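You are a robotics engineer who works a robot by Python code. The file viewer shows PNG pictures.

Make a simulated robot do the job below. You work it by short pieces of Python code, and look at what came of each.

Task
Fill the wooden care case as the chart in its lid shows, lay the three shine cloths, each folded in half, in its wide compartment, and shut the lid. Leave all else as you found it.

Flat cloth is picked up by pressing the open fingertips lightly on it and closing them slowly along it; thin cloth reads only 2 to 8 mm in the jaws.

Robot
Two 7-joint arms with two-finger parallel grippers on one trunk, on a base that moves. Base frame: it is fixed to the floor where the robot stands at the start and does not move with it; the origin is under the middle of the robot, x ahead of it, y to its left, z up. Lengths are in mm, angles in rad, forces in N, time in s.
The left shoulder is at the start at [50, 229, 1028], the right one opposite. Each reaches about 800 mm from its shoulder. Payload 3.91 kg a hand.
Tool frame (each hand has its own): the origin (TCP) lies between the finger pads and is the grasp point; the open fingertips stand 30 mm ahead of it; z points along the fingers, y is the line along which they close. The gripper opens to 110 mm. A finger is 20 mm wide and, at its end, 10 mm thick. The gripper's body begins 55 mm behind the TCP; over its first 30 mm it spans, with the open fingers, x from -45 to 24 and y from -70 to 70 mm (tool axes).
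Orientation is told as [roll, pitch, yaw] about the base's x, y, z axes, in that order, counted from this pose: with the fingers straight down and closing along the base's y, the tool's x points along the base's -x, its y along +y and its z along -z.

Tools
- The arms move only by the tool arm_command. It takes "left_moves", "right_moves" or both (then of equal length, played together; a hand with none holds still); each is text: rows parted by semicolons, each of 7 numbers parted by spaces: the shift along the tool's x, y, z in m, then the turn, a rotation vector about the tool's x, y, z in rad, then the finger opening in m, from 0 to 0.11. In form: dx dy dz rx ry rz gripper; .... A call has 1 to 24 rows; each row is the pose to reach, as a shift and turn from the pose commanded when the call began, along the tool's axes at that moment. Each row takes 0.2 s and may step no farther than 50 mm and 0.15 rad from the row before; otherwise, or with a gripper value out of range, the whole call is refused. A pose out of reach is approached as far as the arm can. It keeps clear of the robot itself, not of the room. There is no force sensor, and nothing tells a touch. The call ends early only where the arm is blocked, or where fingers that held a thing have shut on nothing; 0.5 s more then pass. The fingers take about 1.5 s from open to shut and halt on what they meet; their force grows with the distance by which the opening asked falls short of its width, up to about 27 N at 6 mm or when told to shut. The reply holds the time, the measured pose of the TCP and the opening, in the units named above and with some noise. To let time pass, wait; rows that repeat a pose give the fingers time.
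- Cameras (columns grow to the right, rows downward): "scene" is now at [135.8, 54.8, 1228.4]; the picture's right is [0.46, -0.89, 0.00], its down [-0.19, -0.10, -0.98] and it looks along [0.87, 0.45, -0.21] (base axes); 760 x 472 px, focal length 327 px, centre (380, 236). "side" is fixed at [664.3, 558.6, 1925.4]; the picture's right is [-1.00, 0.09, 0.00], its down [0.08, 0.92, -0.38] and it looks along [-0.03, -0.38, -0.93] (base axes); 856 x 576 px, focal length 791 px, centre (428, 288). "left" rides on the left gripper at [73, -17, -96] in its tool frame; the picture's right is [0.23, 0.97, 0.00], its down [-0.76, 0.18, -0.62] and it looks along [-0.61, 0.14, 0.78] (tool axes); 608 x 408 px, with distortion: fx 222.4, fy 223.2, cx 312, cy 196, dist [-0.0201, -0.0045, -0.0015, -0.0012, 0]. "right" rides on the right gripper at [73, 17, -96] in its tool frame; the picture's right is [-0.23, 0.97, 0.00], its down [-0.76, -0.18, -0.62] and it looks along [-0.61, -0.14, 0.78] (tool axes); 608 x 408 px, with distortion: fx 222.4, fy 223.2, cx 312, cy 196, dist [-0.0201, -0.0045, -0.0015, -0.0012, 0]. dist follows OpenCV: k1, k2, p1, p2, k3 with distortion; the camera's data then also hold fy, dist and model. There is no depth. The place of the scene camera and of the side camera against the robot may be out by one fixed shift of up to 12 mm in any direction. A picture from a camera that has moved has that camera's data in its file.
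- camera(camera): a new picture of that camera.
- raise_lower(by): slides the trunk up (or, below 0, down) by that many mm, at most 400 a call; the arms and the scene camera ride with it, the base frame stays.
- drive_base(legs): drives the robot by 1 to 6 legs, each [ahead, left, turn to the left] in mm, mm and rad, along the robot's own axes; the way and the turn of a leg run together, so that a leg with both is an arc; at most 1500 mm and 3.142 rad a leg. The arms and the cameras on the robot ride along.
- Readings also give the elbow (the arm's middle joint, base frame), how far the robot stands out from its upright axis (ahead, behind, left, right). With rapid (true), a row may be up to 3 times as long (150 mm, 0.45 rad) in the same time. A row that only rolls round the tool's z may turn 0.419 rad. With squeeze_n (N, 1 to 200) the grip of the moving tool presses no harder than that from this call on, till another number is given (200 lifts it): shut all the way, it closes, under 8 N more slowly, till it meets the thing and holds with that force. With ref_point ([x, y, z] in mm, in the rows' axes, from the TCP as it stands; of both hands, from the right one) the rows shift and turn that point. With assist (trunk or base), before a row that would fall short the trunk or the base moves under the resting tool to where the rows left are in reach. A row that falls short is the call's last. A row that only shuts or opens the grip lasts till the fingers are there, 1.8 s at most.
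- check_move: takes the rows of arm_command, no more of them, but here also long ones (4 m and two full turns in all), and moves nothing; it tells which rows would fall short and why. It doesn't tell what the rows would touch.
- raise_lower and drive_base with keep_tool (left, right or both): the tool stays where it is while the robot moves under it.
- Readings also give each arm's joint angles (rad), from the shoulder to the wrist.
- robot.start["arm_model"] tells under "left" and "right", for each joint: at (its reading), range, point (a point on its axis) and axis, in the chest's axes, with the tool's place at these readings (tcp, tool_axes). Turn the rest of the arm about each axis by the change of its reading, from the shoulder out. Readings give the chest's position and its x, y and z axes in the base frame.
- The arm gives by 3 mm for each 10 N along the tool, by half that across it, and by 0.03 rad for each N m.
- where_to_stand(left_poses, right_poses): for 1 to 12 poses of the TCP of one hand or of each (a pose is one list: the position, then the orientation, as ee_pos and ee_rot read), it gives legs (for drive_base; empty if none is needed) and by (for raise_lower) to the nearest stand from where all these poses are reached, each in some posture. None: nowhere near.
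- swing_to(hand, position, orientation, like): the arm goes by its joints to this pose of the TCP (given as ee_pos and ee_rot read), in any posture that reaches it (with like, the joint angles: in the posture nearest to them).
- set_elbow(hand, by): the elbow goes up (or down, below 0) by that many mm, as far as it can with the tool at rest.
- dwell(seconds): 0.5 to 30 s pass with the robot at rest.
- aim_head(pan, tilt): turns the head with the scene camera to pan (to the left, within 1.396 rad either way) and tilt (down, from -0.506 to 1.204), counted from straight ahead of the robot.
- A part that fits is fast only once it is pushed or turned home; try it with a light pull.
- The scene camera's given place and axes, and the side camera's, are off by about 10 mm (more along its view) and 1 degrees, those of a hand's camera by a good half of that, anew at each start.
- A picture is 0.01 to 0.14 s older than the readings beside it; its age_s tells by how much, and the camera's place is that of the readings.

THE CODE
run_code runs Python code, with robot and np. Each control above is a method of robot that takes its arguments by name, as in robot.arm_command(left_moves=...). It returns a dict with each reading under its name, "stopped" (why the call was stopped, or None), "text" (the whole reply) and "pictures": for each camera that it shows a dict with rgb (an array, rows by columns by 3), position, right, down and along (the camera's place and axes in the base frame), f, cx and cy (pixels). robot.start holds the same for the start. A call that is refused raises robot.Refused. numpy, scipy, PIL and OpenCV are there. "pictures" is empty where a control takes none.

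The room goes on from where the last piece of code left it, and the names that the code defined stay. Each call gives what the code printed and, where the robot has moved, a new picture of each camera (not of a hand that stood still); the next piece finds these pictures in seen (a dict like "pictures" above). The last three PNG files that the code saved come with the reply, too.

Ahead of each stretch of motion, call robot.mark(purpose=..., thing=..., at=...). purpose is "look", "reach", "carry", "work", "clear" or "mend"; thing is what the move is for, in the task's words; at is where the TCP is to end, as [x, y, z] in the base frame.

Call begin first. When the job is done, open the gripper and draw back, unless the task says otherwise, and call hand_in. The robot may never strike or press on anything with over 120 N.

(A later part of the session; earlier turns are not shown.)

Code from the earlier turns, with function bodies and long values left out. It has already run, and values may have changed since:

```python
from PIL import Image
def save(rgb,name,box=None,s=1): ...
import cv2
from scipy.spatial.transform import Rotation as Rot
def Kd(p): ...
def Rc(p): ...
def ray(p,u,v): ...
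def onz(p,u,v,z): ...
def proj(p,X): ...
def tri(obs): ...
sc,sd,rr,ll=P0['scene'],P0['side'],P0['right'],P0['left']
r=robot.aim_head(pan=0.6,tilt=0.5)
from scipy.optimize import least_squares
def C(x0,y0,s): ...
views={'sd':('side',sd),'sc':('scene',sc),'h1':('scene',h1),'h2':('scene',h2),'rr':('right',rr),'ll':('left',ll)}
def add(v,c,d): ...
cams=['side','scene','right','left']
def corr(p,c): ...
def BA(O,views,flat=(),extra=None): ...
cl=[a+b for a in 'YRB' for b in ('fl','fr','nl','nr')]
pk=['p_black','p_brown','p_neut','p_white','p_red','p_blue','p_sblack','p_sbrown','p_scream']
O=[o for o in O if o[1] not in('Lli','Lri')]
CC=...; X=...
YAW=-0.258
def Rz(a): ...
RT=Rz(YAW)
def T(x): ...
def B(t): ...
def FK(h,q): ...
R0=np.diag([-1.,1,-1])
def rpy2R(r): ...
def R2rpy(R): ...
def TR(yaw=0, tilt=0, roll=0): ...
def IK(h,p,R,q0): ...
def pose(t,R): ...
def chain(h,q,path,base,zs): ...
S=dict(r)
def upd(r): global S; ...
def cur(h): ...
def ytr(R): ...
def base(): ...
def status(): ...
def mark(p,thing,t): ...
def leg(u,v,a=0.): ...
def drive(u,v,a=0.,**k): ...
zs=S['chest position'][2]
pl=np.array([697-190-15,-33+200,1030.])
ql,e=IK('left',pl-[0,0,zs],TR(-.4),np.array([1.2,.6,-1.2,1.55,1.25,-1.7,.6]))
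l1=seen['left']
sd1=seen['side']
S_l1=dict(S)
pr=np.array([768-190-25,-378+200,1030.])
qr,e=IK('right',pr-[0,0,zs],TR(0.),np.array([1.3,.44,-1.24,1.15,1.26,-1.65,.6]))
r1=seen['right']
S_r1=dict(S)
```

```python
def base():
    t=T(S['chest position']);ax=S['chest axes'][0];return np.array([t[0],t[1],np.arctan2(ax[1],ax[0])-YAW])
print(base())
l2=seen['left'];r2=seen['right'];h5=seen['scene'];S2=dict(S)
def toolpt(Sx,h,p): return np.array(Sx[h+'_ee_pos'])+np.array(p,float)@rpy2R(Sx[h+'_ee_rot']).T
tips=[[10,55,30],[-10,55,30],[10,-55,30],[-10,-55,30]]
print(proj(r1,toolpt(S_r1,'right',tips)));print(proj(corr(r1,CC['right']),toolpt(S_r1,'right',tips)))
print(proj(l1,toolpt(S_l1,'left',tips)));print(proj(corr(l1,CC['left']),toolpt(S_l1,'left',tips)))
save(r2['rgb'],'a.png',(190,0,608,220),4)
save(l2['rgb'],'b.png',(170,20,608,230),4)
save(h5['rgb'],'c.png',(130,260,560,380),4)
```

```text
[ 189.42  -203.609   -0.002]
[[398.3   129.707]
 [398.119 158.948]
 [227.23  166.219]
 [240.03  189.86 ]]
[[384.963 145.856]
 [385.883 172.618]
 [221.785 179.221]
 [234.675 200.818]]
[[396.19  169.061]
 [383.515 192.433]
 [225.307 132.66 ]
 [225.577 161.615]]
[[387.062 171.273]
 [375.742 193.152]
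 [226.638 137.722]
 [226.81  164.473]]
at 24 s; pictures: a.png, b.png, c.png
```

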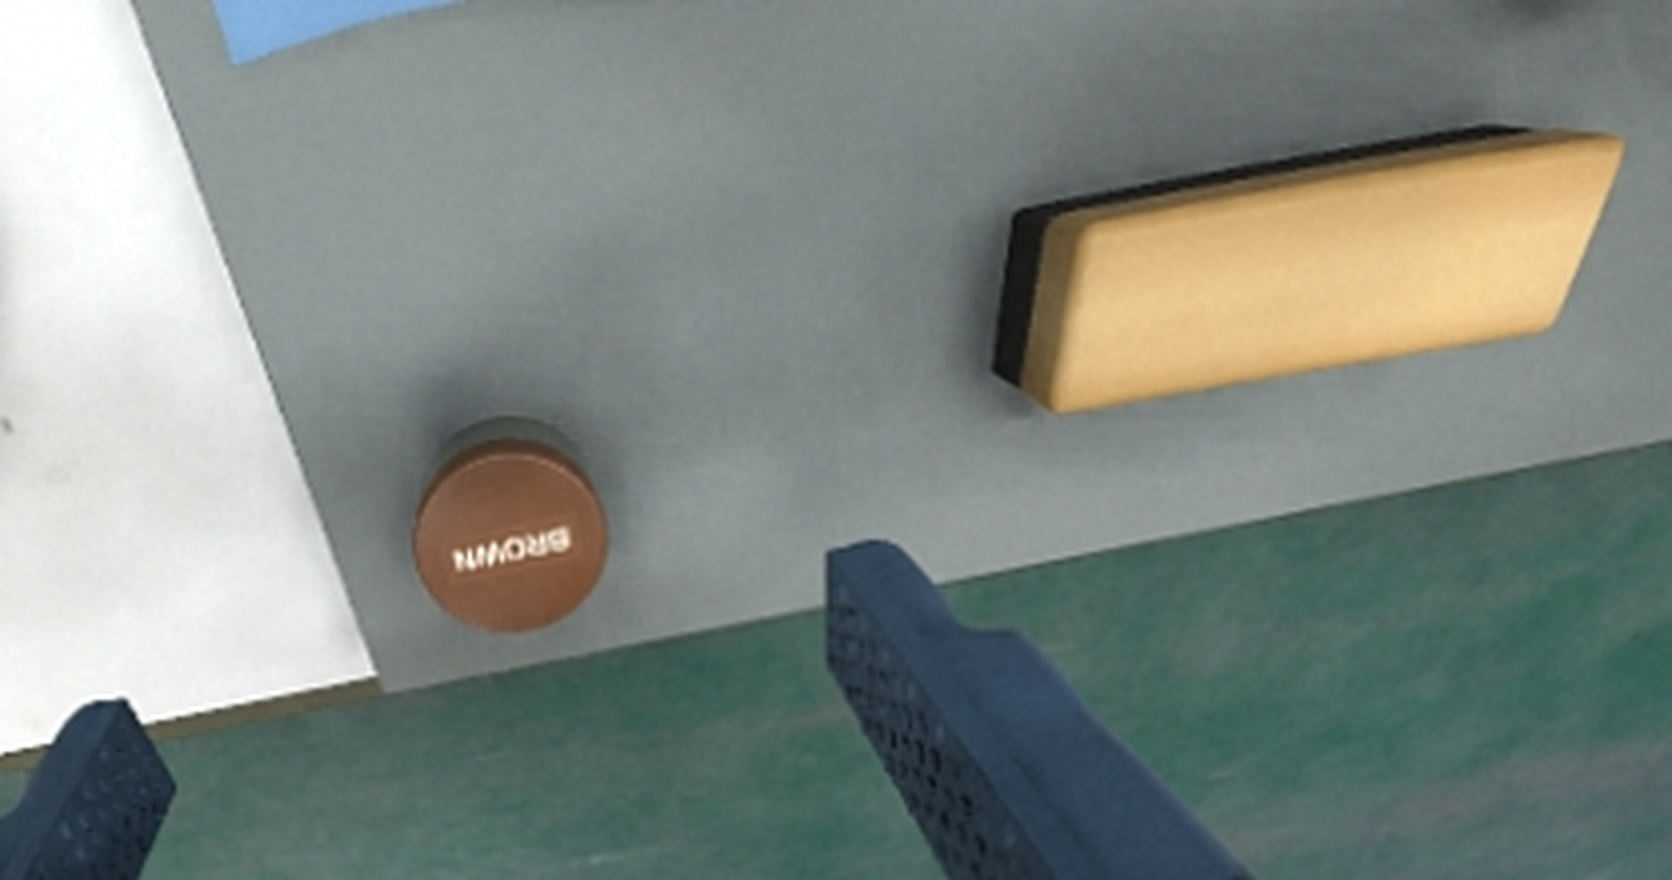

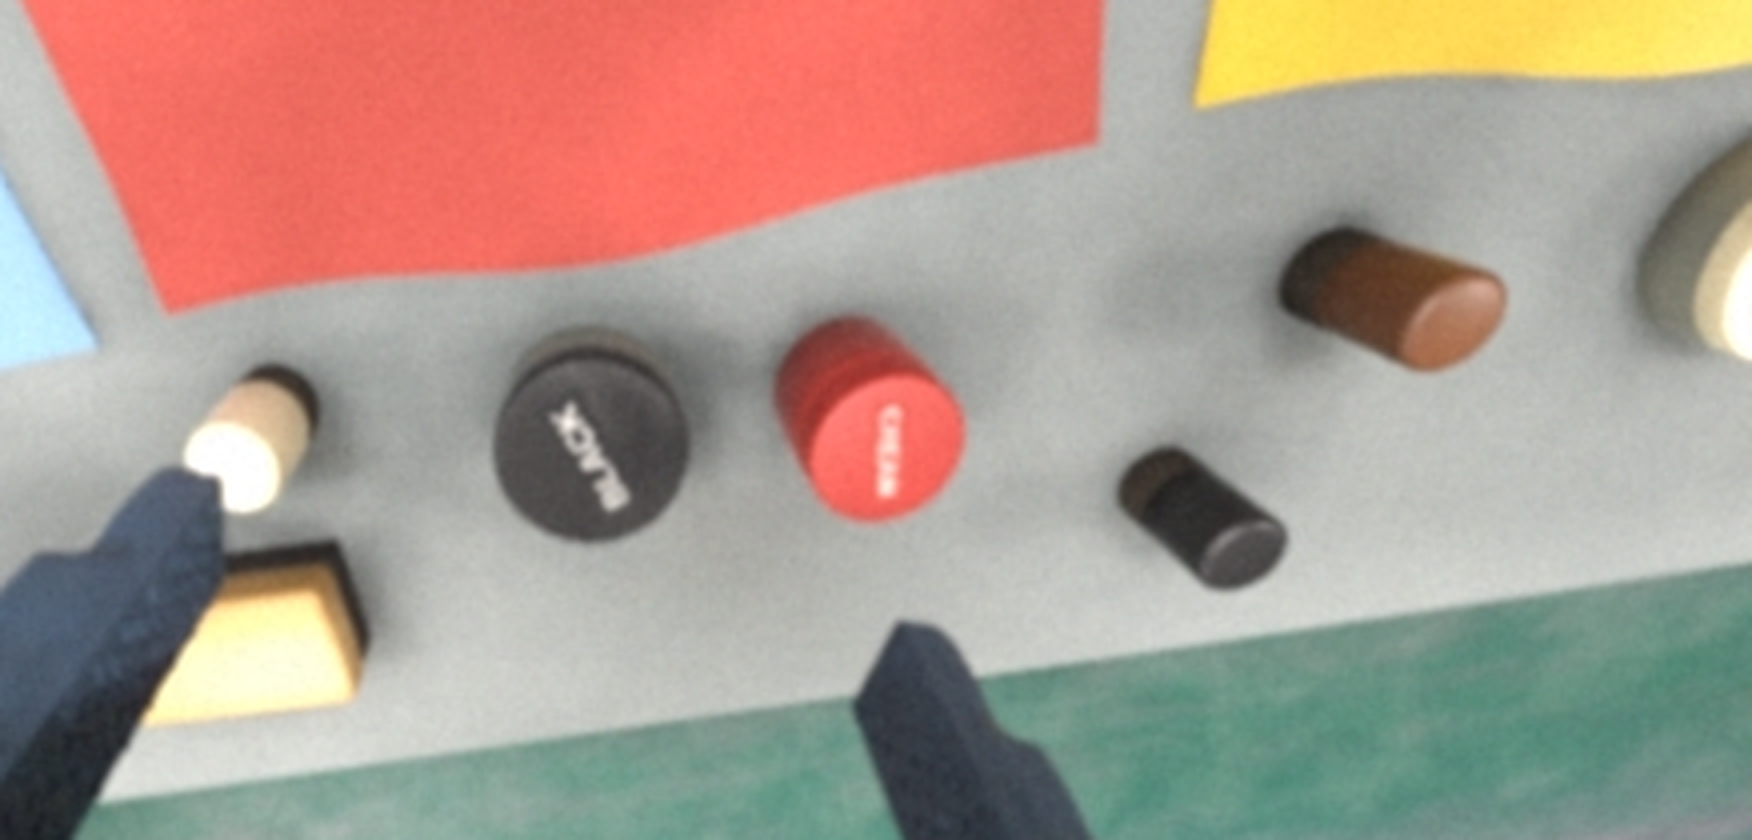

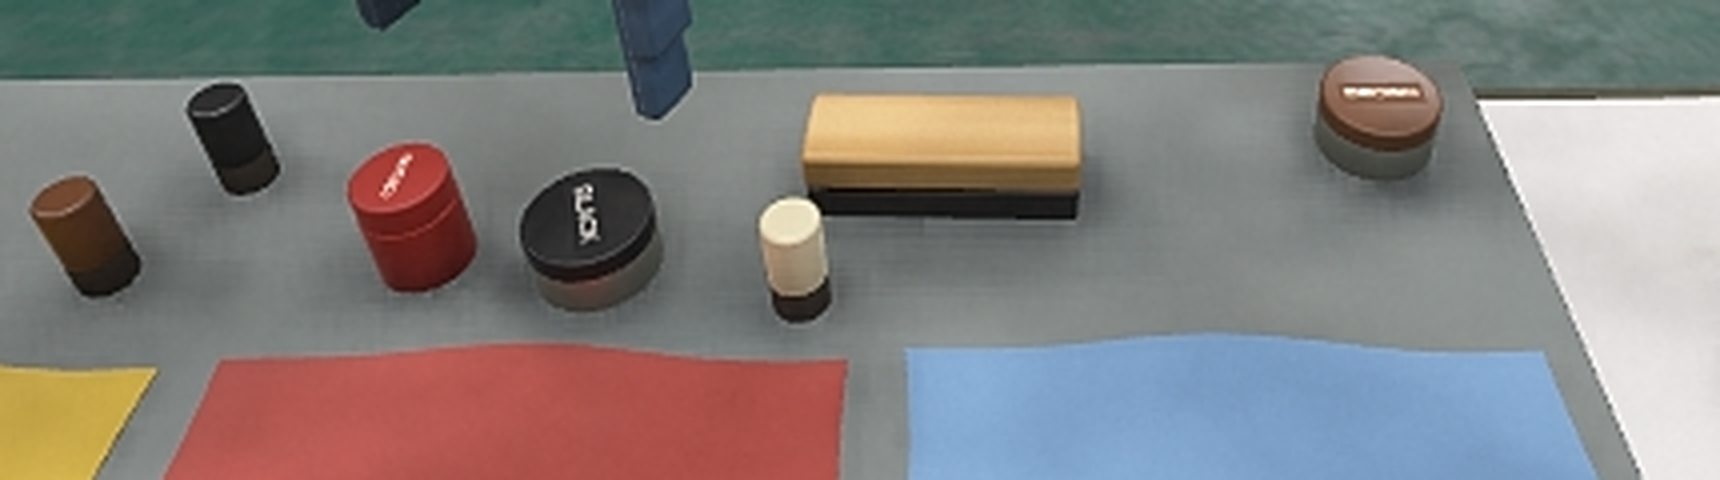

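```python
views.update({'l1':('left',l1),'r1':('right',r1),'l2':('left',l2),'r2':('right',r2),'h5':('scene',h5)})
add('r1',C(0,130,5),dict(Bfr=(122,125),Bfl=(1020,156),Rfr=(1103,143),t_brown=(427,498)))
add('r1',C(270,120,5),dict(t_black=(168,412),j_red=(446,480),s_black=(752,600),Yfr=(794,163),Yfl=(1603,255),t_neut=(1298,438)))
add('l1',C(120,40,3),dict(Rnl=(66,73),Ynr=(127,64),Ynl=(843,129),Yfl=(699,598),Yfr=(268,574),Rfl=(230,575),Cnr=(1105,178),k2=(838,303),k3=(959,268),k4=(961,366),k1=(857,398),p_scream=(1378,473),p_blue=(1283,567),p_red=(1389,572),p_neut=(1197,652),p_brown=(1295,654),p_black=(1387,656)))
add('r2',C(190,0,4),dict(Bfr=(233,68),t_brown=(511,541),br1=(1080,232),br2=(1623,141),br3=(1553,329),br4=(1055,414),Tfr=(384,693)))
add('l2',C(170,20,4),dict(Bfl=(98,349),Rfr=(168,316),Rfl=(1099,144),Yfr=(1195,109),t_black=(592,450),j_red=(887,447),s_cream=(232,467),s_black=(1246,554),s_brown=(1456,323),br3=(358,699),br2=(322,592)))
add('h5',C(130,260,4),dict(Yfr=(158,368),Rfl=(220,360),Rfr=(848,360),Bfl=(906,349),Bfr=(1544,351),s_brown=(63,197),s_black=(217,101),j_red=(399,177),t_black=(587,217),s_cream=(790,220),t_brown=(1380,96),br3=(815,95),br4=(1079,97),br1=(1082,162),br2=(803,160),Tfr=(1462,65)))
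TIP={'right':np.array([[396.6,138.0],[396.6,166.4],[221.2,174.4],[234,197]]),'left':np.array([[395,175.3],[383.2,196.2],[225.5,139.4],[225.8,164.5]])}
# nominal hand cameras in the tool frame
def intool(p,Sx,h):
    R=rpy2R(Sx[h+'_ee_rot']);q=dict(p);q['position']=(np.array(p['position'])-Sx[h+'_ee_pos'])@R
    for k in('right','down','along'): q[k]=np.array(p[k])@R
    return q
CT={'right':intool(r2,S2,'right'),'left':intool(l2,S2,'left')}
print(CT['right']['position'],CT['left']['position'],intool(r1,S_r1,'right')['position'],intool(l1,S_l1,'left')['position'])
def projf(p,X):
    c=(np.atleast_2d(X)-p['position'])@Rc(p).T;x=c[:,0]/c[:,2];y=c[:,1]/c[:,2]
    if 'dist' in p:
        k1,k2,p1,p2,k3=p['dist'];r2_=x*x+y*y;g=1+k1*r2_+k2*r2_**2
        x,y=x*g+2*p1*x*y+p2*(r2_+2*x*x),y*g+p1*(r2_+2*y*y)+2*p2*x*y
    return np.c_[p['f']*x+p['cx'],p.get('fy',p['f'])*y+p['cy']]
proj=lambda p,X:projf(p,np.array(X,float))
def BA2(O,views,flat,Xi):
    names=sorted({o[1] for o in O});vs=list(views);nv=len(vs)
    X0=np.array([Xi[n] if n in Xi else tri([(corr(views[o[0]][1],CC[views[o[0]][0]]),o[2],o[3]) for o in O if o[1]==n])[0] for n in names]);idx={n:i for i,n in enumerate(names)}
    byv={v:([idx[o[1]] for o in O if o[0]==v],np.array([o[2:] for o in O if o[0]==v])) for v in views}
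    def un(x): return x[:24].reshape(4,6),x[24:24+6*nv].reshape(nv,6),x[24+6*nv:].reshape(-1,3)
    def f(x):
        cc,dv,X=un(x);res=[]
        for j,v in enumerate(vs):
            ii,uv=byv[v];c=views[v][0]
            if len(ii): res.append(((projf(corr(views[v][1],cc[cams.index(c)]+dv[j]),X[ii])-uv)/0.5).ravel())
            k={'side':.01,'scene':.5}.get(c,1)
            res.append(dv[j,:3]/(2*k));res.append(dv[j,3:]/(.004*k))
        for i,c in enumerate(cams):
            k=1 if i<2 else .55
            res.append(cc[i,:3]/(7*k));res.append(cc[i,3:]/(0.011*k))
            if c in TIP: res.append((projf(corr(CT[c],cc[i]),np.array(tips,float))-TIP[c]).ravel()/0.6)
        for g in flat:
            z=X[[idx[n] for n in g],2];res.append((z-z.mean())/0.5)
        res.append((X-X0).ravel()/300)
        return np.concatenate(res)
    x0=np.r_[np.zeros(24+6*nv),X0.ravel()]
    s=least_squares(f,x0,x_scale=np.r_[np.tile([1,1,1,.002,.002,.002],4+nv),np.ones(X0.size)],loss='soft_l1',f_scale=2.)
    cc,dv,X=un(s.x)
    return dict(zip(cams,cc)),dict(zip(vs,dv)),dict(zip(names,X)),s
FL=[cl,pk,['Cfr','Cnr','Cnl'],['k1','k2','k3','k4'],['t_black','t_neut','t_brown'],['j_red','j_blue','j_white'],['s_black','s_brown','s_cream'],['br1','br2','br3','br4']]
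CC,DV,X,s=BA2(O,views,FL,X)
print(s.cost,CC);print(DV)
for n,x in X.items(): print(n,T(x).round(1))
V={k:corr(p,CC[c]+DV[k]) for k,(c,p) in views.items()}
for o in O:
    e=proj(V[o[0]],X[o[1]])[0]-o[2:]
    if np.linalg.norm(e)>1.2: print(o[:2],e)
for c in TIP: print(projf(corr(CT[c],CC[c]),np.array(tips,float))-TIP[c])
```

```text
[ 71.282  17.66  -96.653] [ 73.048 -16.689 -95.913] [ 71.363  17.122 -96.792] [ 72.997 -16.771 -95.913]
143.81385682175315 {'side': array([-5.882, -0.077,  6.166,  0.002,  0.004, -0.008]), 'scene': array([ 7.4  ,  8.946,  4.247,  0.006,  0.007, -0.01 ]), 'right': array([ 2.341, -6.403,  3.331,  0.007,  0.001,  0.002]), 'left': array([ 0.876, -2.261, -1.083, -0.005,  0.004, -0.004])}
{'sd': array([-0., -0.,  0.,  0.,  0., -0.]), 'sc': array([ 0.489,  1.04 , -1.22 ,  0.002, -0.001, -0.   ]), 'h1': array([-0.841, -0.82 ,  0.908, -0.001,  0.002,  0.   ]), 'h2': array([ 0.051,  0.517, -0.193,  0.   , -0.002, -0.001]), 'rr': array([ 3.281, -2.779, -1.265,  0.002,  0.007, -0.002]), 'll': array([ 0.519,  1.385, -0.672,  0.004, -0.001,  0.001]), 'l1': array([ 2.091, -0.788,  0.249, -0.003,  0.002, -0.007]), 'r1': array([ 1.406, -0.111, -2.83 ,  0.001, -0.006,  0.001]), 'l2': array([-0.509, -0.643,  0.682, -0.004, -0.   , -0.003]), 'r2': array([ 0.024,  1.064, -2.551, -0.001, -0.001,  0.002]), 'h5': array([ 0.39 , -0.528,  0.506, -0.002,  0.001,  0.001])}
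Bfl [ 656.  -169.4  862.5]
Bfr [ 653.  -420.1  862.3]
Bnl [ 402.9 -163.   862.4]
Bnr [ 400.7 -416.1  862.4]
Cfr [701.  467.2 895.3]
Cnl [398.9 838.7 895.2]
Cnr [401.9 464.1 895.1]
Lro [ 784.1  466.5 1191.9]
Rfl [653.9 104.1 862.3]
Rfr [ 651.3 -146.5  862.2]
Rnl [401.  109.9 862.5]
Rnr [ 398.  -139.8  862.1]
Tfr [ 829.4 -440.   854.3]
Yfl [652.9 377.3 862.3]
Yfr [649.6 127.4 862.3]
Ynl [399.9 383.4 862.7]
Ynr [396.5 132.9 862.5]
br1 [ 723.6 -241.1  895.2]
br2 [ 728.  -121.5  894.5]
br3 [ 767.6 -122.6  895.2]
br4 [ 763.6 -241.1  895.3]
j_blue [692.2 386.6 909.9]
j_red [704.5  39.2 910. ]
j_white [559.9 415.2 910.1]
k1 [493.3 410.  892.2]
k2 [453.5 390.7 892. ]
k3 [436.3 428.7 892. ]
k4 [475.6 446.9 891.8]
p_black [649.1 801.6 892.2]
p_blue [577.6 669.6 892.5]
p_brown [648.4 735.1 892.2]
p_neut [649.9 670.4 892. ]
p_red [577.5 735.6 892.3]
p_sblack [514.  802.8 892.2]
p_sbrown [514.6 736.7 892.3]
p_scream [513.8 669.9 892.7]
p_white [575.8 800.2 892.2]
s_black [752.1 138.  909.6]
s_brown [695.8 172.2 909.8]
s_cream [ 680.2 -124.2  909.7]
t_black [700.8 -34.9 889.5]
t_brown [ 768.9 -379.7  889.6]
t_neut [701.6 290.2 889.3]
('r1', 'Yfr') [-3.448 10.209]
('l1', 'k2') [1.245 0.438]
[[-0.298 -0.307]
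 [-0.403  0.538]
 [-0.057 -0.508]
 [ 0.737  0.337]]
[[ 0.174 -1.771]
 [-0.342  0.362]
 [-0.047 -0.458]
 [ 0.085  2.704]]
at 24 s; pictures: none, as the robot has not moved
```

```python
O=[o for o in O if o[:2]!=('r1','Yfr')]
CC,DV,X,s=BA2(O,views,FL,X)
V={k:corr(p,CC[c]+DV[k]) for k,(c,p) in views.items()}
print(s.cost,CC,X['Yfl'][2],X['t_black'][2],X['p_red'][2])
from scipy.ndimage import map_coordinates,gaussian_filter
def tcam(p,c):   # calibrated camera in the table frame
    q=corr(p,CC[c]) if c else dict(p)
    for k in('position','right','down','along'): q[k]=T(q[k])
    return q
def circ(c,r,ang): return np.c_[c[0]+r*np.cos(ang),c[1]+r*np.sin(ang),np.full(len(ang),c[2])]
def edges(p,uv,nrm,w=3.,sig=.6):
    im=gaussian_filter(p['rgb'].astype(float),(sig,sig,0));t=np.arange(-w,w+.01,.25)
    pts=uv[:,None,:]+nrm[:,None,:]*t[None,:,None]
    val=np.stack([map_coordinates(im[...,k],[pts[...,1]-.5,pts[...,0]-.5],order=1,mode='nearest') for k in range(3)],-1)
    g=np.linalg.norm(val[:,4:]-val[:,:-4],axis=-1);tt=t[2:-2];out=[];wt=[]
    for i in range(len(uv)):
        j=g[i].argmax();m=(g[i]>.7*g[i,j])&(abs(tt-tt[j])<1.3);o=(g[i]*tt)[m].sum()/max(g[i][m].sum(),1e-6)
        out.append(uv[i]+nrm[i]*o);wt.append(g[i,j])
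    return np.array(out),np.array(wt)
def fitc(p,c,r,free='xyr',arc=(0,360),w=3.,it=3,n=60):
    c=np.array(c,float);arcs=arc if isinstance(arc,list) else [arc]
    ang=np.concatenate([np.radians(np.linspace(a,b,max(6,int(n*(b-a)/360)),endpoint=False)) for a,b in arcs])
    par=np.r_[c,r];ii=['xyzr'.index(k) for k in free]
    for k in range(it):
        uv=projf(p,circ(par[:3],par[3],ang));tg=projf(p,circ(par[:3],par[3],ang+.01))-uv
        nr=np.c_[tg[:,1],-tg[:,0]];nr/=np.linalg.norm(nr,axis=1)[:,None]
        e,wt=edges(p,uv,nr,w if k==0 else min(w,2.))
        def f(x):
            q=par.copy();q[ii]=x;return ((projf(p,circ(q[:3],q[3],ang))-e)*nr).sum(1)
        s=least_squares(f,par[ii],loss='cauchy',f_scale=.4);par[ii]=s.x
    return par,float(np.median(abs(s.fun)))
def show(p,name,box,s,lines=(),pts=()):
    im=np.array(Image.fromarray(p['rgb'].astype(np.uint8)).crop(box).resize((int((box[2]-box[0])*s),int((box[3]-box[1])*s)),Image.BICUBIC))
    cols=[(255,0,255),(0,255,0),(0,255,255),(255,128,0),(255,0,0)]
    for i,L in enumerate(lines):
        uv=(projf(p,np.array(L,float))-box[:2])*s
        for a in uv: cv2.circle(im,(int(a[0]),int(a[1])),1,cols[i%5],-1)
    for a in pts:
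        a=(projf(p,np.array(a,float))[0]-box[:2])*s;cv2.drawMarker(im,(int(a[0]),int(a[1])),(255,0,0),cv2.MARKER_CROSS,10,1)
    Image.fromarray(im).save(name)
AA=np.linspace(0,2*np.pi,72,endpoint=False)
def ring(par): return circ(par[:3],par[3],AA)
def boxat(p,x,hw=50,hh=40):
    u,v=projf(p,np.array(x,float))[0];return (int(u-hw),int(v-hh),int(u+hw),int(v+hh))
M={n:T(x) for n,x in X.items()}
def told(v,n):
    c,p=views[v];q=corr(p,CC[c]);return T(q['position']+Rc(q).T@(Rc(V[v])@(X[n]-V[v]['position'])))
print(told('r2','t_brown'),told('l2','t_black'))
for nm,p,c,n,v in(('a.png',r2,'right','t_brown','r2'),('b.png',l2,'left','t_black','l2')):
    q=tcam(p,c);par,e=fitc(q,told(v,n)-[0,0,1],27,arc=(-115,115));print(n,par,e)
    show(q,nm,boxat(q,par[:3]),8,[ring(par),ring(par-[0,0,27,1.5])])
VS=tcam(sd,'side')
for n,r_,arc in(('t_black',27,(170,370)),('t_neut',27,(170,370)),('j_red',19,(170,370)),('j_blue',19,(170,370)),('j_white',19,(170,370)),('s_brown',11,(170,370)),('s_black',11,(170,370)),('s_cream',11,(170,370)),('p_neut',28,(0,360)),('p_blue',21,(-170,170)),('p_scream',12.5,(170,370))):
    print(n,fitc(VS,M[n],r_,arc=arc,w=2.))
```

```text
94.05631332669661 {'side': array([-6.066, -0.139,  6.136,  0.002,  0.004, -0.008]), 'scene': array([ 7.467,  8.835,  4.278,  0.006,  0.007, -0.01 ]), 'right': array([ 2.404, -6.285,  3.335,  0.006,  0.002,  0.002]), 'left': array([ 0.98 , -2.367, -1.086, -0.005,  0.005, -0.004])} 862.3248174315387 889.4505450019352 892.1387681356474
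[ 769.678 -380.113  886.894] [701.766 -34.865 890.822]
t_brown [ 770.913 -381.097  885.894   27.431] 0.03309276246598041
t_black [702.858 -34.946 889.822  27.126] 0.02362660663829124
t_black (array([701.871, -36.317, 889.451,  26.202]), 0.2067764653875387)
t_neut (array([702.07 , 290.611, 889.298,  26.932]), 0.11647463286890981)
j_red (array([705.5  ,  38.608, 909.91 ,  18.597]), 0.0747801271871051)
j_blue (array([692.512, 386.517, 909.825,  18.399]), 0.07940560649820545)
j_white (array([559.956, 415.188, 910.078,  19.446]), 0.11403206374790399)
s_brown (array([695.682, 172.27 , 909.607,  12.002]), 0.11215307146633172)
s_black (array([752.339, 138.806, 909.464,  11.99 ]), 0.11784906149710749)
s_cream (array([ 680.463, -124.525,  909.597,   11.467]), 0.10570978815343293)
p_neut (array([651.29 , 671.761, 891.853,  27.217]), 0.3085518528952998)
p_blue (array([577.929, 671.709, 892.341,  21.492]), 0.242264628362077)
p_scream (array([513.814, 671.089, 892.555,  13.197]), 0.08457052193349246)
at 24 s; pictures: a.png, b.png
```

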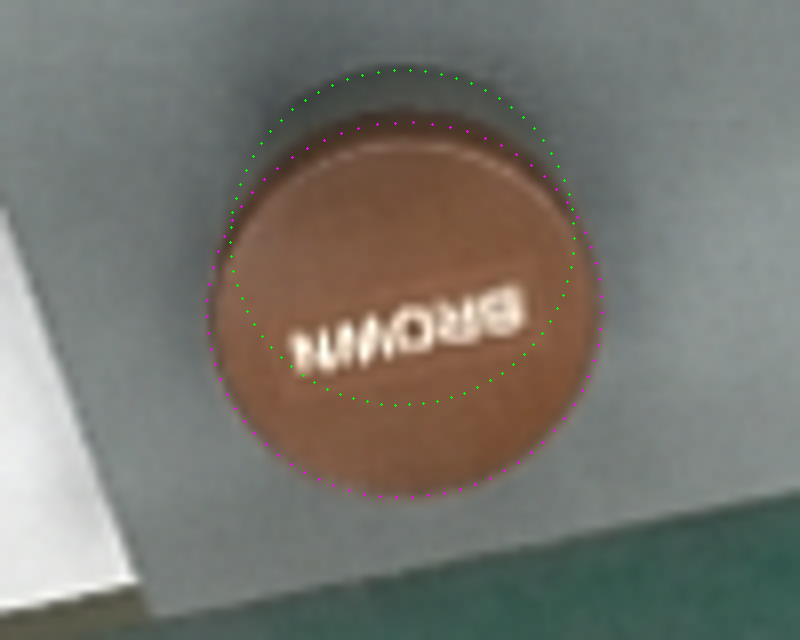

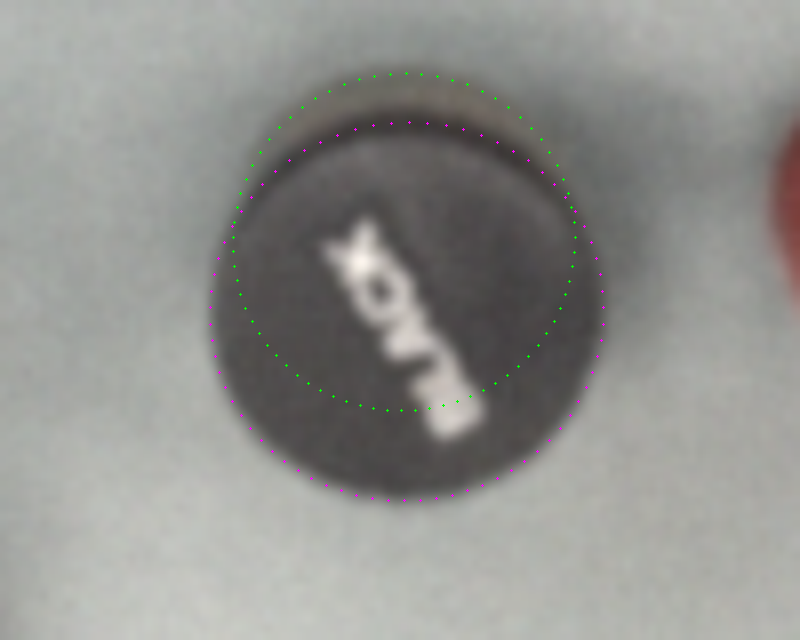

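```python
from scipy.spatial.transform import Slerp
G={'left':110.,'right':110.}
def dense(h,wps,rad=35.):
    # wps: (pos,R,gap) ; polyline with rounded corners -> dense samples
    p0,Rr=cur(h);Pn=[p0];Rs=[Rr];gs=[G[h]]
    for w in wps:
        Pn.append(np.array(w[0],float) if w[0] is not None else Pn[-1]);Rs.append(w[1] if len(w)>1 and w[1] is not None else Rs[-1]);gs.append(w[2] if len(w)>2 and w[2] is not None else gs[-1])
    Pn=np.array(Pn);n=len(Pn)-1;s=np.linspace(0,n,n*100+1)
    lin=lambda t:np.stack([np.interp(t,np.arange(n+1),Pn[:,k]) for k in range(3)],-1)
    P=lin(s);L=np.maximum(np.linalg.norm(np.diff(Pn,axis=0),axis=1),1e-6)
    for i in range(1,n):
        a=min(rad/L[i-1],.5);b=min(rad/L[i],.5);m=(s>=i-a)&(s<=i+b)
        t=np.where(s[m]<i,(s[m]-(i-a))/max(a,1e-9)/2,.5+(s[m]-i)/max(b,1e-9)/2)[:,None]
        P[m]=(1-t)**2*lin(i-a)+2*t*(1-t)*Pn[i]+t**2*lin(i+b)
    return P,Slerp(np.arange(n+1),Rot.from_matrix(Rs))(s),np.interp(s,np.arange(n+1),gs)
def cost(D,step,rstep):
    P,Rs,g=D
    dp=np.linalg.norm(np.diff(P,axis=0),axis=1)/step;dr=(Rs[1:]*Rs[:-1].inv()).magnitude()/rstep;dg=abs(np.diff(g))/14
    return np.r_[0,np.cumsum(np.maximum(np.maximum(dp,dr),dg)+1e-9)]
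def prof(n,ein=(.45,.8),eout=(.7,.4,.18)):
    v=np.ones(n)
    for i,e in enumerate(ein):
        if i<n: v[i]=min(v[i],e)
    for i,e in enumerate(eout[::-1]):
        if i<n: v[n-1-i]=min(v[n-1-i],e)
    return np.cumsum(v)
def rows_of(h,P,Rs,g):
    p0,Rr=cur(h);out=[]
    for p,R,gg in zip(P,Rs,g):
        d=Rr.T@(p-p0)/1000;rv=Rot.from_matrix(Rr.T@R).as_rotvec()
        out.append(' '.join('%.5f'%a for a in(*d,*rv,min(max(gg,0),110)/1000)))
    return '; '.join(out)
def play(tr,check=False,**k):
    # tr: hand -> (P,Rs,g), equal length; split in calls of 24 rows
    n=len(next(iter(tr.values()))[0])
    if check:
        ix=np.unique(np.linspace(0,n-1,min(n,24)).round().astype(int))
        print(robot.check_move(**{h+'_moves':rows_of(h,*[np.array(a)[ix] for a in t]) for h,t in tr.items()})['text']);return
    for a in range(0,n,24):
        r=upd(robot.arm_command(**{h+'_moves':rows_of(h,*[x[a:a+24] for x in t]) for h,t in tr.items()},**k))
        for h,t in tr.items(): G[h]=float(t[2][a:a+24][-1])
        if r.get('stopped'): break
    for h,t in tr.items():
        e=cur(h)[0]-t[0][-1]
        if np.linalg.norm(e)>1.5: print(h,'off by',e.round(1))
    return r
def plan(left=None,right=None,step=46.,rstep=.135,rad=35.,hold=0,ein=(.45,.8),eout=(.7,.4,.18)):
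    Ds={h:dense(h,w,rad) for h,w in(('left',left),('right',right)) if w is not None}
    cs={h:cost(D,step,rstep) for h,D in Ds.items()};tot=max(c[-1] for c in cs.values());n=1
    while prof(n,ein,eout)[-1]<tot: n+=1
    fr=prof(n,ein,eout);fr=np.r_[fr/fr[-1],np.ones(hold)];tr={}
    for h,D in Ds.items():
        x=np.interp(fr*cs[h][-1],cs[h],np.arange(len(cs[h])));ar=np.arange(len(cs[h]))
        tr[h]=(np.stack([np.interp(x,ar,D[0][:,k]) for k in range(3)],-1),Slerp(ar,D[1])(x).as_matrix(),np.interp(x,ar,D[2]))
    return tr
def go(left=None,right=None,check=False,step=46.,rstep=.135,rad=35.,hold=0,ein=(.45,.8),eout=(.7,.4,.18),**k):
    return play(plan(left,right,step,rstep,rad,hold,ein,eout),check,**k)
def grip(left=None,right=None,**k):
    a={h+'_moves':'0 0 0 0 0 0 %.4f'%(g/1000) for h,g in(('left',left),('right',right)) if g is not None}
    r=upd(robot.arm_command(**a,**k))
    for h,g in(('left',left),('right',right)):
        if g is not None: G[h]=float(g)
    return r
def pic(c):
    r=upd(robot.camera(camera=c));return tcam(r['pictures'][c],c)
Lw=[([702.9,-34.9,960],TR(-.4),74),([702.9,-34.9,912],)];Rw=[([770.9,-381.1,960],TR(0),74),([770.9,-381.1,909],)]
go(Lw,Rw,check=True)
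mark('reach','black tin and brown tin',[702.9,-34.9,912])
go(Lw,Rw,step=35);status()
```

```text
every row is in reach
left [703.2 -34.6 912.2] ytr [-0.4   -0.002 -0.002] gap 73.7 q [ 1.26  0.59 -1.29  1.51  1.31 -1.66  0.48] elb [ 497.  183. 1081.]
right [ 771.3 -380.8  909.3] ytr [-0.004  0.003 -0.   ] gap 73.9 q [ 1.32  0.44 -1.29  1.12  1.29 -1.62  0.65] elb [ 520. -546. 1089.]
base [ 189.42  -203.609   -0.002] chest [ 189.4 -203.6 1157. ] t 25.5
at 25 s; pictures: scene, right, left, side
```

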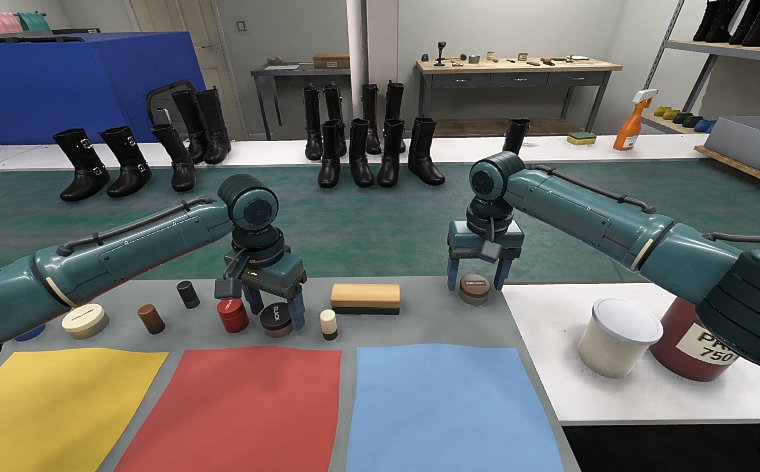

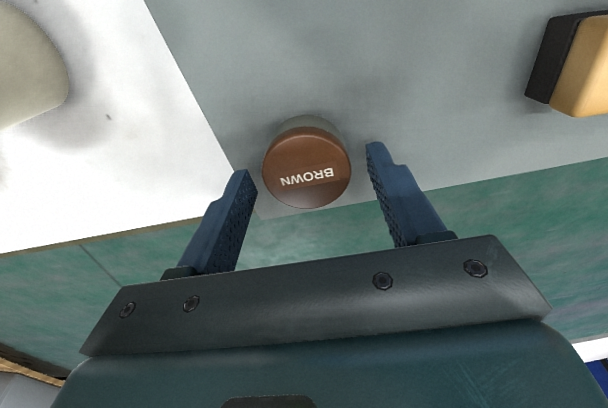

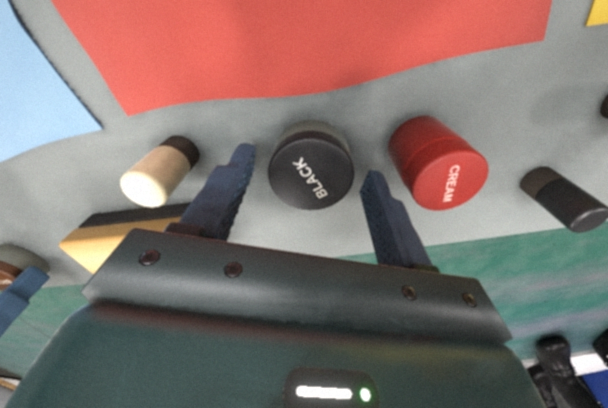

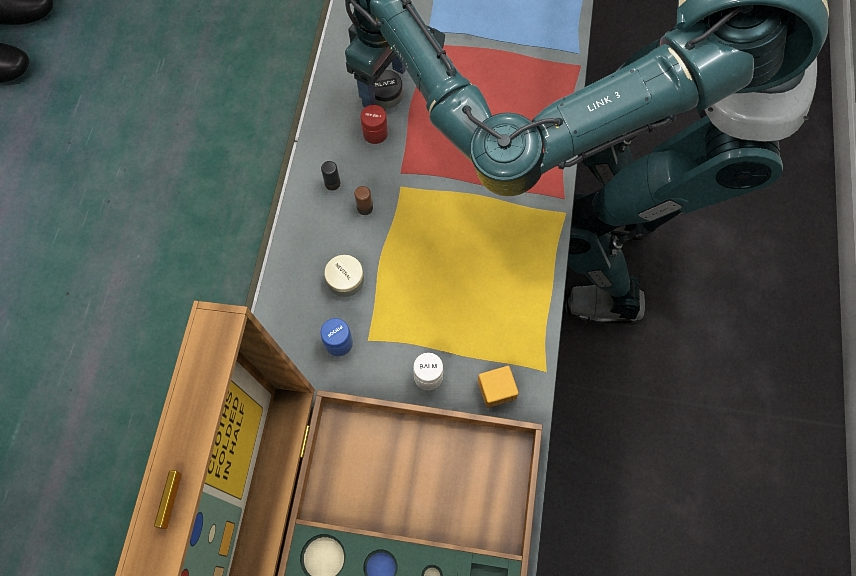

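```python
l3=seen['left'];r3=seen['right'];S3=dict(S)
def fitm(ps,c,r,free='xyzr',arcs=None,w=3.,it=3,n=60):
    par=np.r_[np.array(c,float),r];ii=['xyzr'.index(k) for k in free];angs=[]
    for arc in arcs:
        arc=arc if isinstance(arc,list) else [arc]
        angs.append(np.concatenate([np.radians(np.linspace(a,b,max(6,int(n*(b-a)/360)),endpoint=False)) for a,b in arc]))
    for k in range(it):
        D=[]
        for p,ang in zip(ps,angs):
            uv=projf(p,circ(par[:3],par[3],ang));tg=projf(p,circ(par[:3],par[3],ang+.01))-uv
            nr=np.c_[tg[:,1],-tg[:,0]];nr/=np.linalg.norm(nr,axis=1)[:,None]
            D.append((p,ang,nr,edges(p,uv,nr,w if k==0 else min(w,2.))[0]))
        def f(x):
            q=par.copy();q[ii]=x;return np.concatenate([((projf(p,circ(q[:3],q[3],ang))-e)*nr).sum(1) for p,ang,nr,e in D])
        s=least_squares(f,par[ii],loss='cauchy',f_scale=.4);par[ii]=s.x
    return par,float(np.median(abs(s.fun)))
for nm,a,b,c,x0,yw in(('a.png',r2,r3,'right',[771,-381,886],0),('b.png',l2,l3,'left',[703,-35,890],-23)):
    qa,qb=tcam(a,c),tcam(b,c)
    print(c,'single',fitc(qb,x0,27,arc=(-100+yw,100+yw),w=6),fitc(qb,x0,27,free='xyz',arc=(-100+yw,100+yw),w=6))
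    par,e=fitm([qa,qb],x0,27,arcs=[(-100+yw,100+yw)]*2,w=5);print(par,e)
    p,R=cur(c);print('in tool',R.T@(par[:3]-p))
    g=S[c+'_finger_gap']/2
    show(qb,nm,boxat(qb,par[:3],85,60),6,[ring(par),ring(par-[0,0,27,1.5])],[p+R@np.array([x,y,30]) for x in(10,-10) for y in (g,-g)])
```

```text
right single (array([ 770.528, -381.345,  886.   ,   27.293]), 0.234382938167551) (array([ 769.743, -381.117,  887.217,   27.   ]), 0.23438337759759753)
[ 771.244 -381.452  884.884   27.577] 0.142416532005871
in tool [ 0.117 -0.641 24.416]
left single (array([704.009, -35.071, 890.   ,  27.202]), 0.11866288420407838) (array([703.439, -34.961, 890.874,  27.   ]), 0.11866288064647483)
[701.842 -34.722 893.264  26.469] 0.124532296866501
in tool [ 1.183 -0.584 18.94 ]
at 25 s; pictures: a.png, b.png
```

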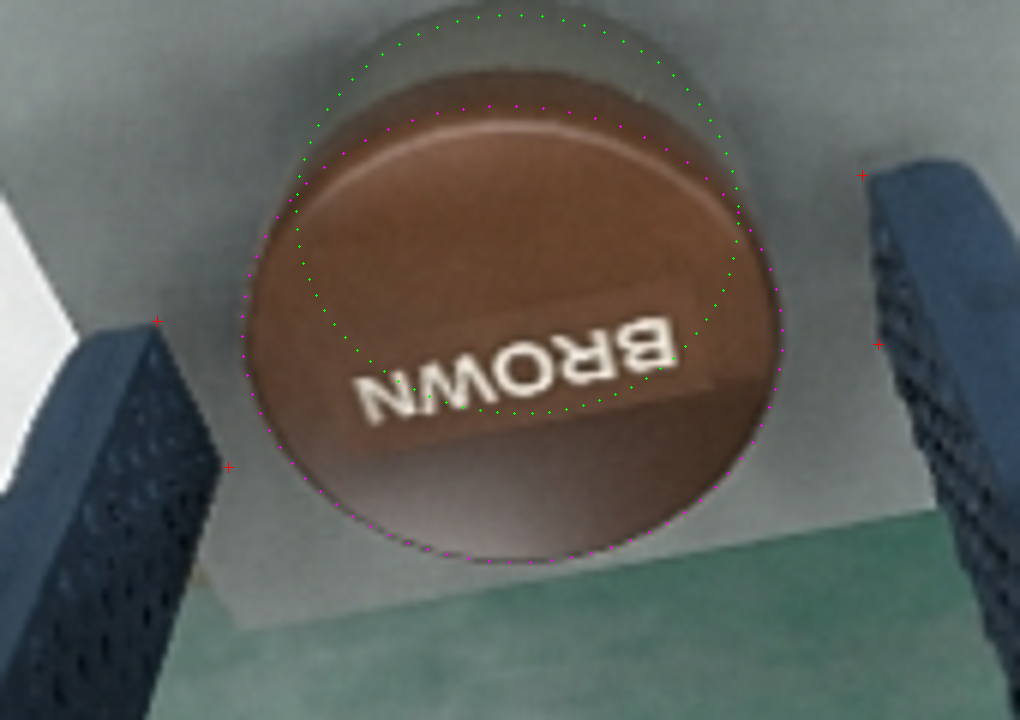

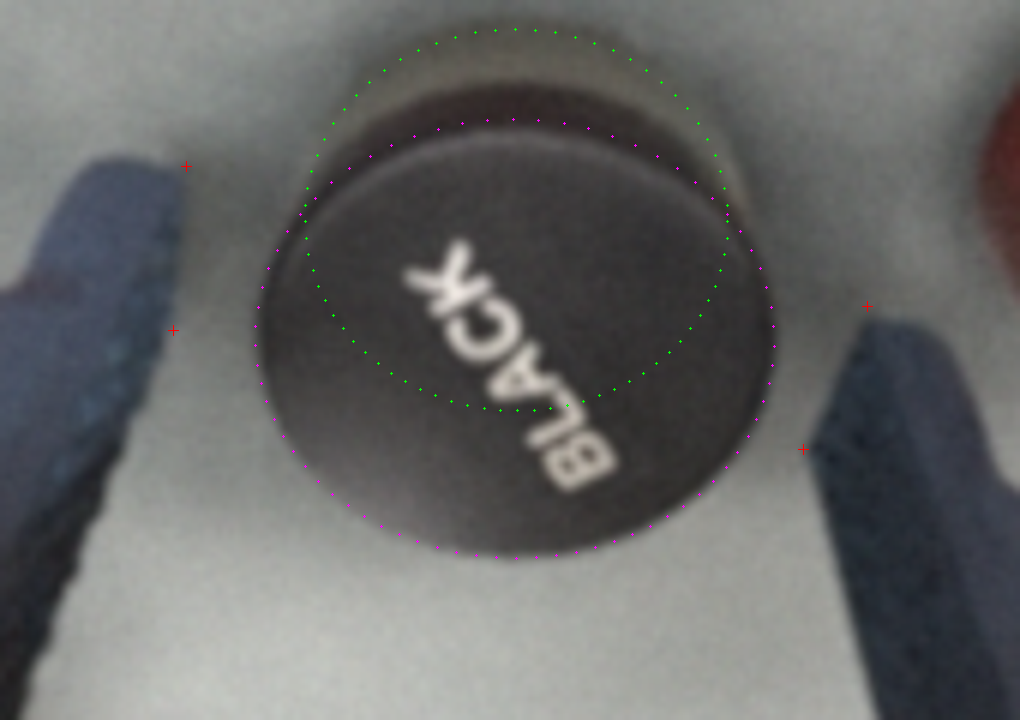

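```python
mark('reach','black tin and brown tin',cur('left')[0])
grip(0,0,squeeze_n=16);status()
mark('carry','black tin and brown tin',[600,-5,995])
pL,pR=cur('left')[0],cur('right')[0]
go([(pL+[0,0,55],),([600,-5,995],TR(0))],[(pR+[0,0,55],),([590,-360,995],TR(.5))]);status()
```

```text
left [703.2 -34.7 912.1] ytr [-0.4   -0.002 -0.002] gap 53.0 q [ 1.26  0.59 -1.29  1.51  1.31 -1.66  0.48] elb [ 497.  183. 1081.]
right [ 771.3 -380.8  908.8] ytr [-0.004  0.003  0.002] gap 53.3 q [ 1.31  0.44 -1.29  1.12  1.29 -1.62  0.65] elb [ 520. -546. 1089.]
base [ 189.323 -203.635   -0.002] chest [ 189.3 -203.6 1157. ] t 26.8
left [599.3  -5.9 994.9] ytr [-0.    -0.     0.002] gap 53.0 q [ 1.37  0.87 -1.24  2.    1.53 -1.79  1.12] elb [ 453.  249. 1121.]
right [ 589.7 -360.4  995.4] ytr [ 0.504 -0.002 -0.006] gap 53.3 q [ 1.41  0.75 -1.29  2.02  1.53 -1.78  0.74] elb [ 476. -630. 1125.]
base [ 189.272 -203.441   -0.002] chest [ 189.3 -203.4 1157.9] t 28.8
at 29 s; pictures: scene, right, left, side
```

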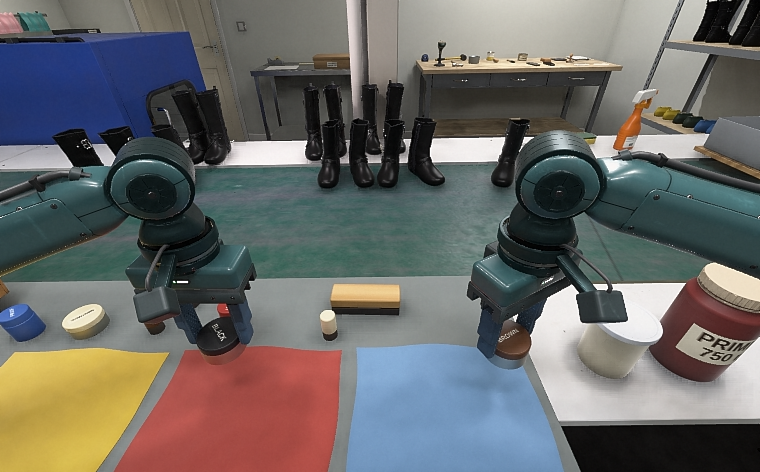

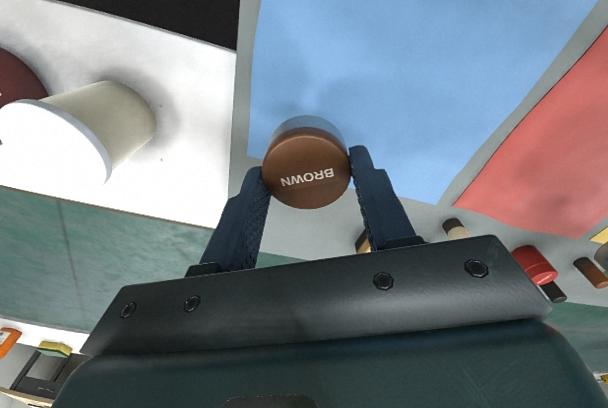

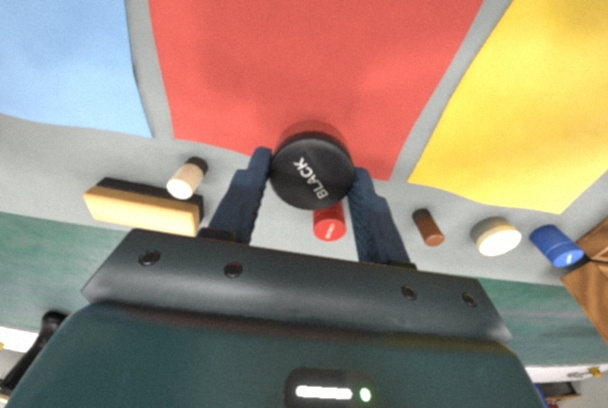

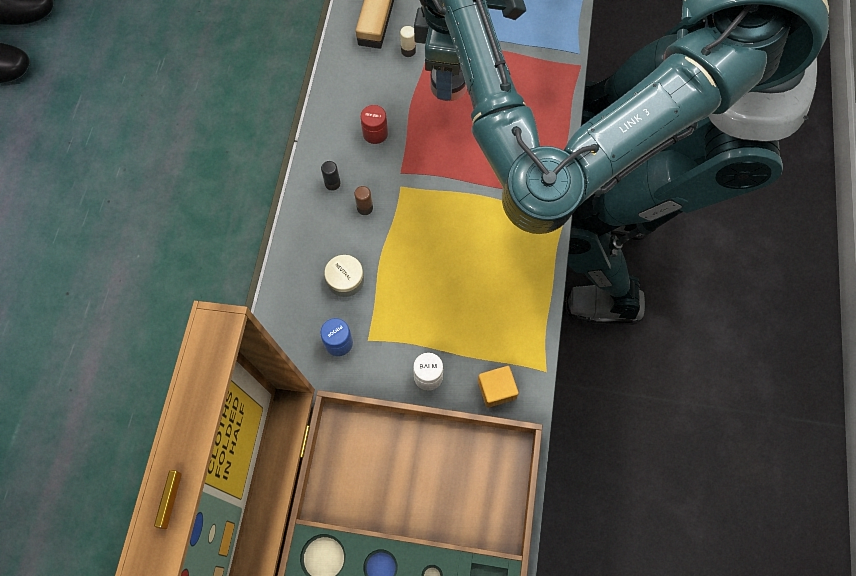

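```python
mark('carry','black tin and brown tin',[600,798,995])
drive(190,600);status()
l4=pic('left');r4=pic('right');h6=pic('scene');S4=dict(S)
```

```text
left [601.4 802.  994.5] ytr [-0.002 -0.     0.   ] gap 53.0 q [ 1.37  0.87 -1.24  2.    1.52 -1.79  1.11] elb [ 455. 1056. 1121.]
right [591.8 446.3 995.7] ytr [ 0.502 -0.004 -0.006] gap 53.3 q [ 1.41  0.75 -1.29  2.01  1.54 -1.78  0.74] elb [ 477.  176. 1125.]
base [191.276 603.788  -0.002] chest [ 191.3  603.8 1157.7] t 36.1
at 36 s; pictures: scene, right, left, side
```

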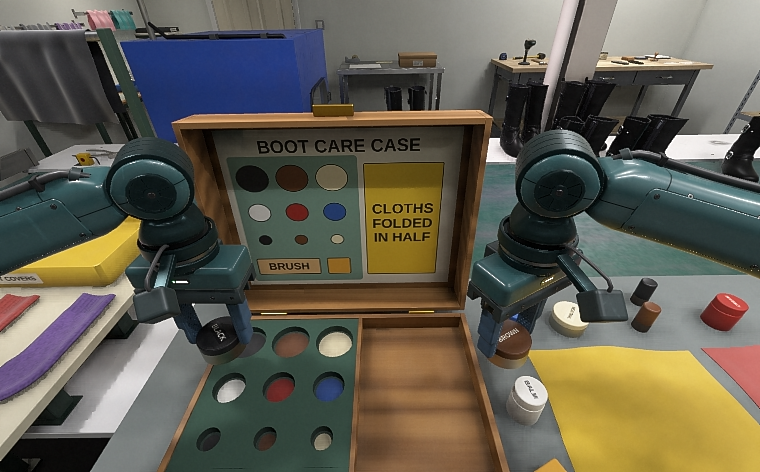

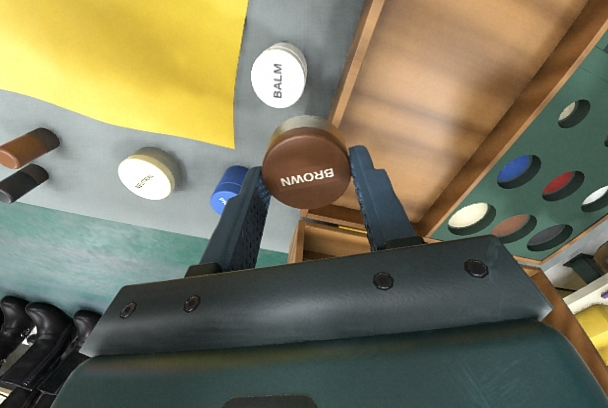

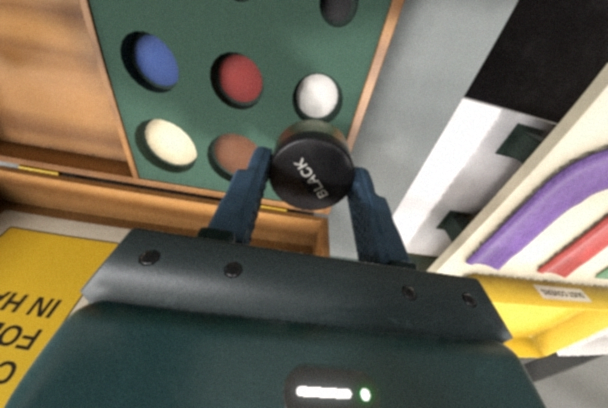

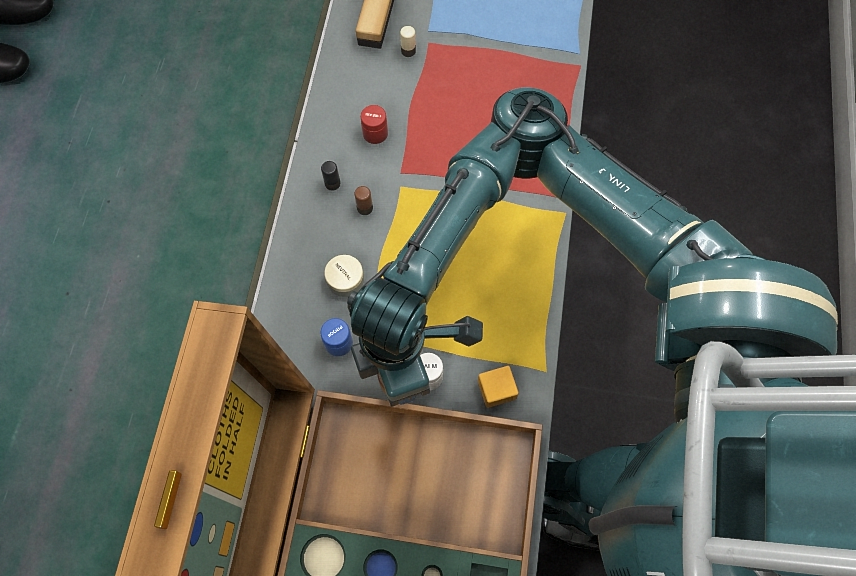

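```python
RP={n:r_ for n,r_ in zip(pk,[28]*3+[21.5]*3+[13.3]*3)}
F={}
for n in pk:
    F[n]=fitc(h6,M[n],RP[n],w=2.5);print(n,F[n],M[n].round(1))
show(h6,'a.png',(150,300,520,472),4.5,[ring(F[n][0]) for n in pk])
show(l4,'b.png',(90,0,410,230),5,[ring(np.r_[M[n],RP[n]]) for n in pk])
show(r4,'c.png',(400,60,608,280),6,[ring(np.r_[M[n],RP[n]]) for n in pk])
```

```text
p_black (array([645.286, 801.305, 892.102,  27.546]), 0.263576817998943) [649.2 801.5 892.1]
p_brown (array([645.78 , 735.614, 892.115,  27.963]), 0.11019766049197963) [648.5 735.  892.1]
p_neut (array([646.251, 669.443, 891.853,  28.026]), 0.09087577689110256) [650.1 670.3 891.9]
p_white (array([573.291, 801.828, 892.084,  21.02 ]), 0.123721893454214) [575.9 800.1 892.1]
p_red (array([573.646, 735.495, 892.139,  20.978]), 0.09165918324958475) [577.6 735.5 892.1]
p_blue (array([573.868, 669.223, 892.341,  20.952]), 0.09781602939057518) [577.8 669.5 892.3]
p_sblack (array([509.182, 801.766, 892.125,  13.022]), 0.07835587122373272) [514.1 802.7 892.1]
p_sbrown (array([509.415, 735.44 , 892.172,  12.994]), 0.08293738978074182) [514.7 736.7 892.2]
p_scream (array([509.764, 669.062, 892.555,  12.884]), 0.11233085462226855) [513.9 669.9 892.6]
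at 36 s; pictures: a.png, b.png, c.png
```

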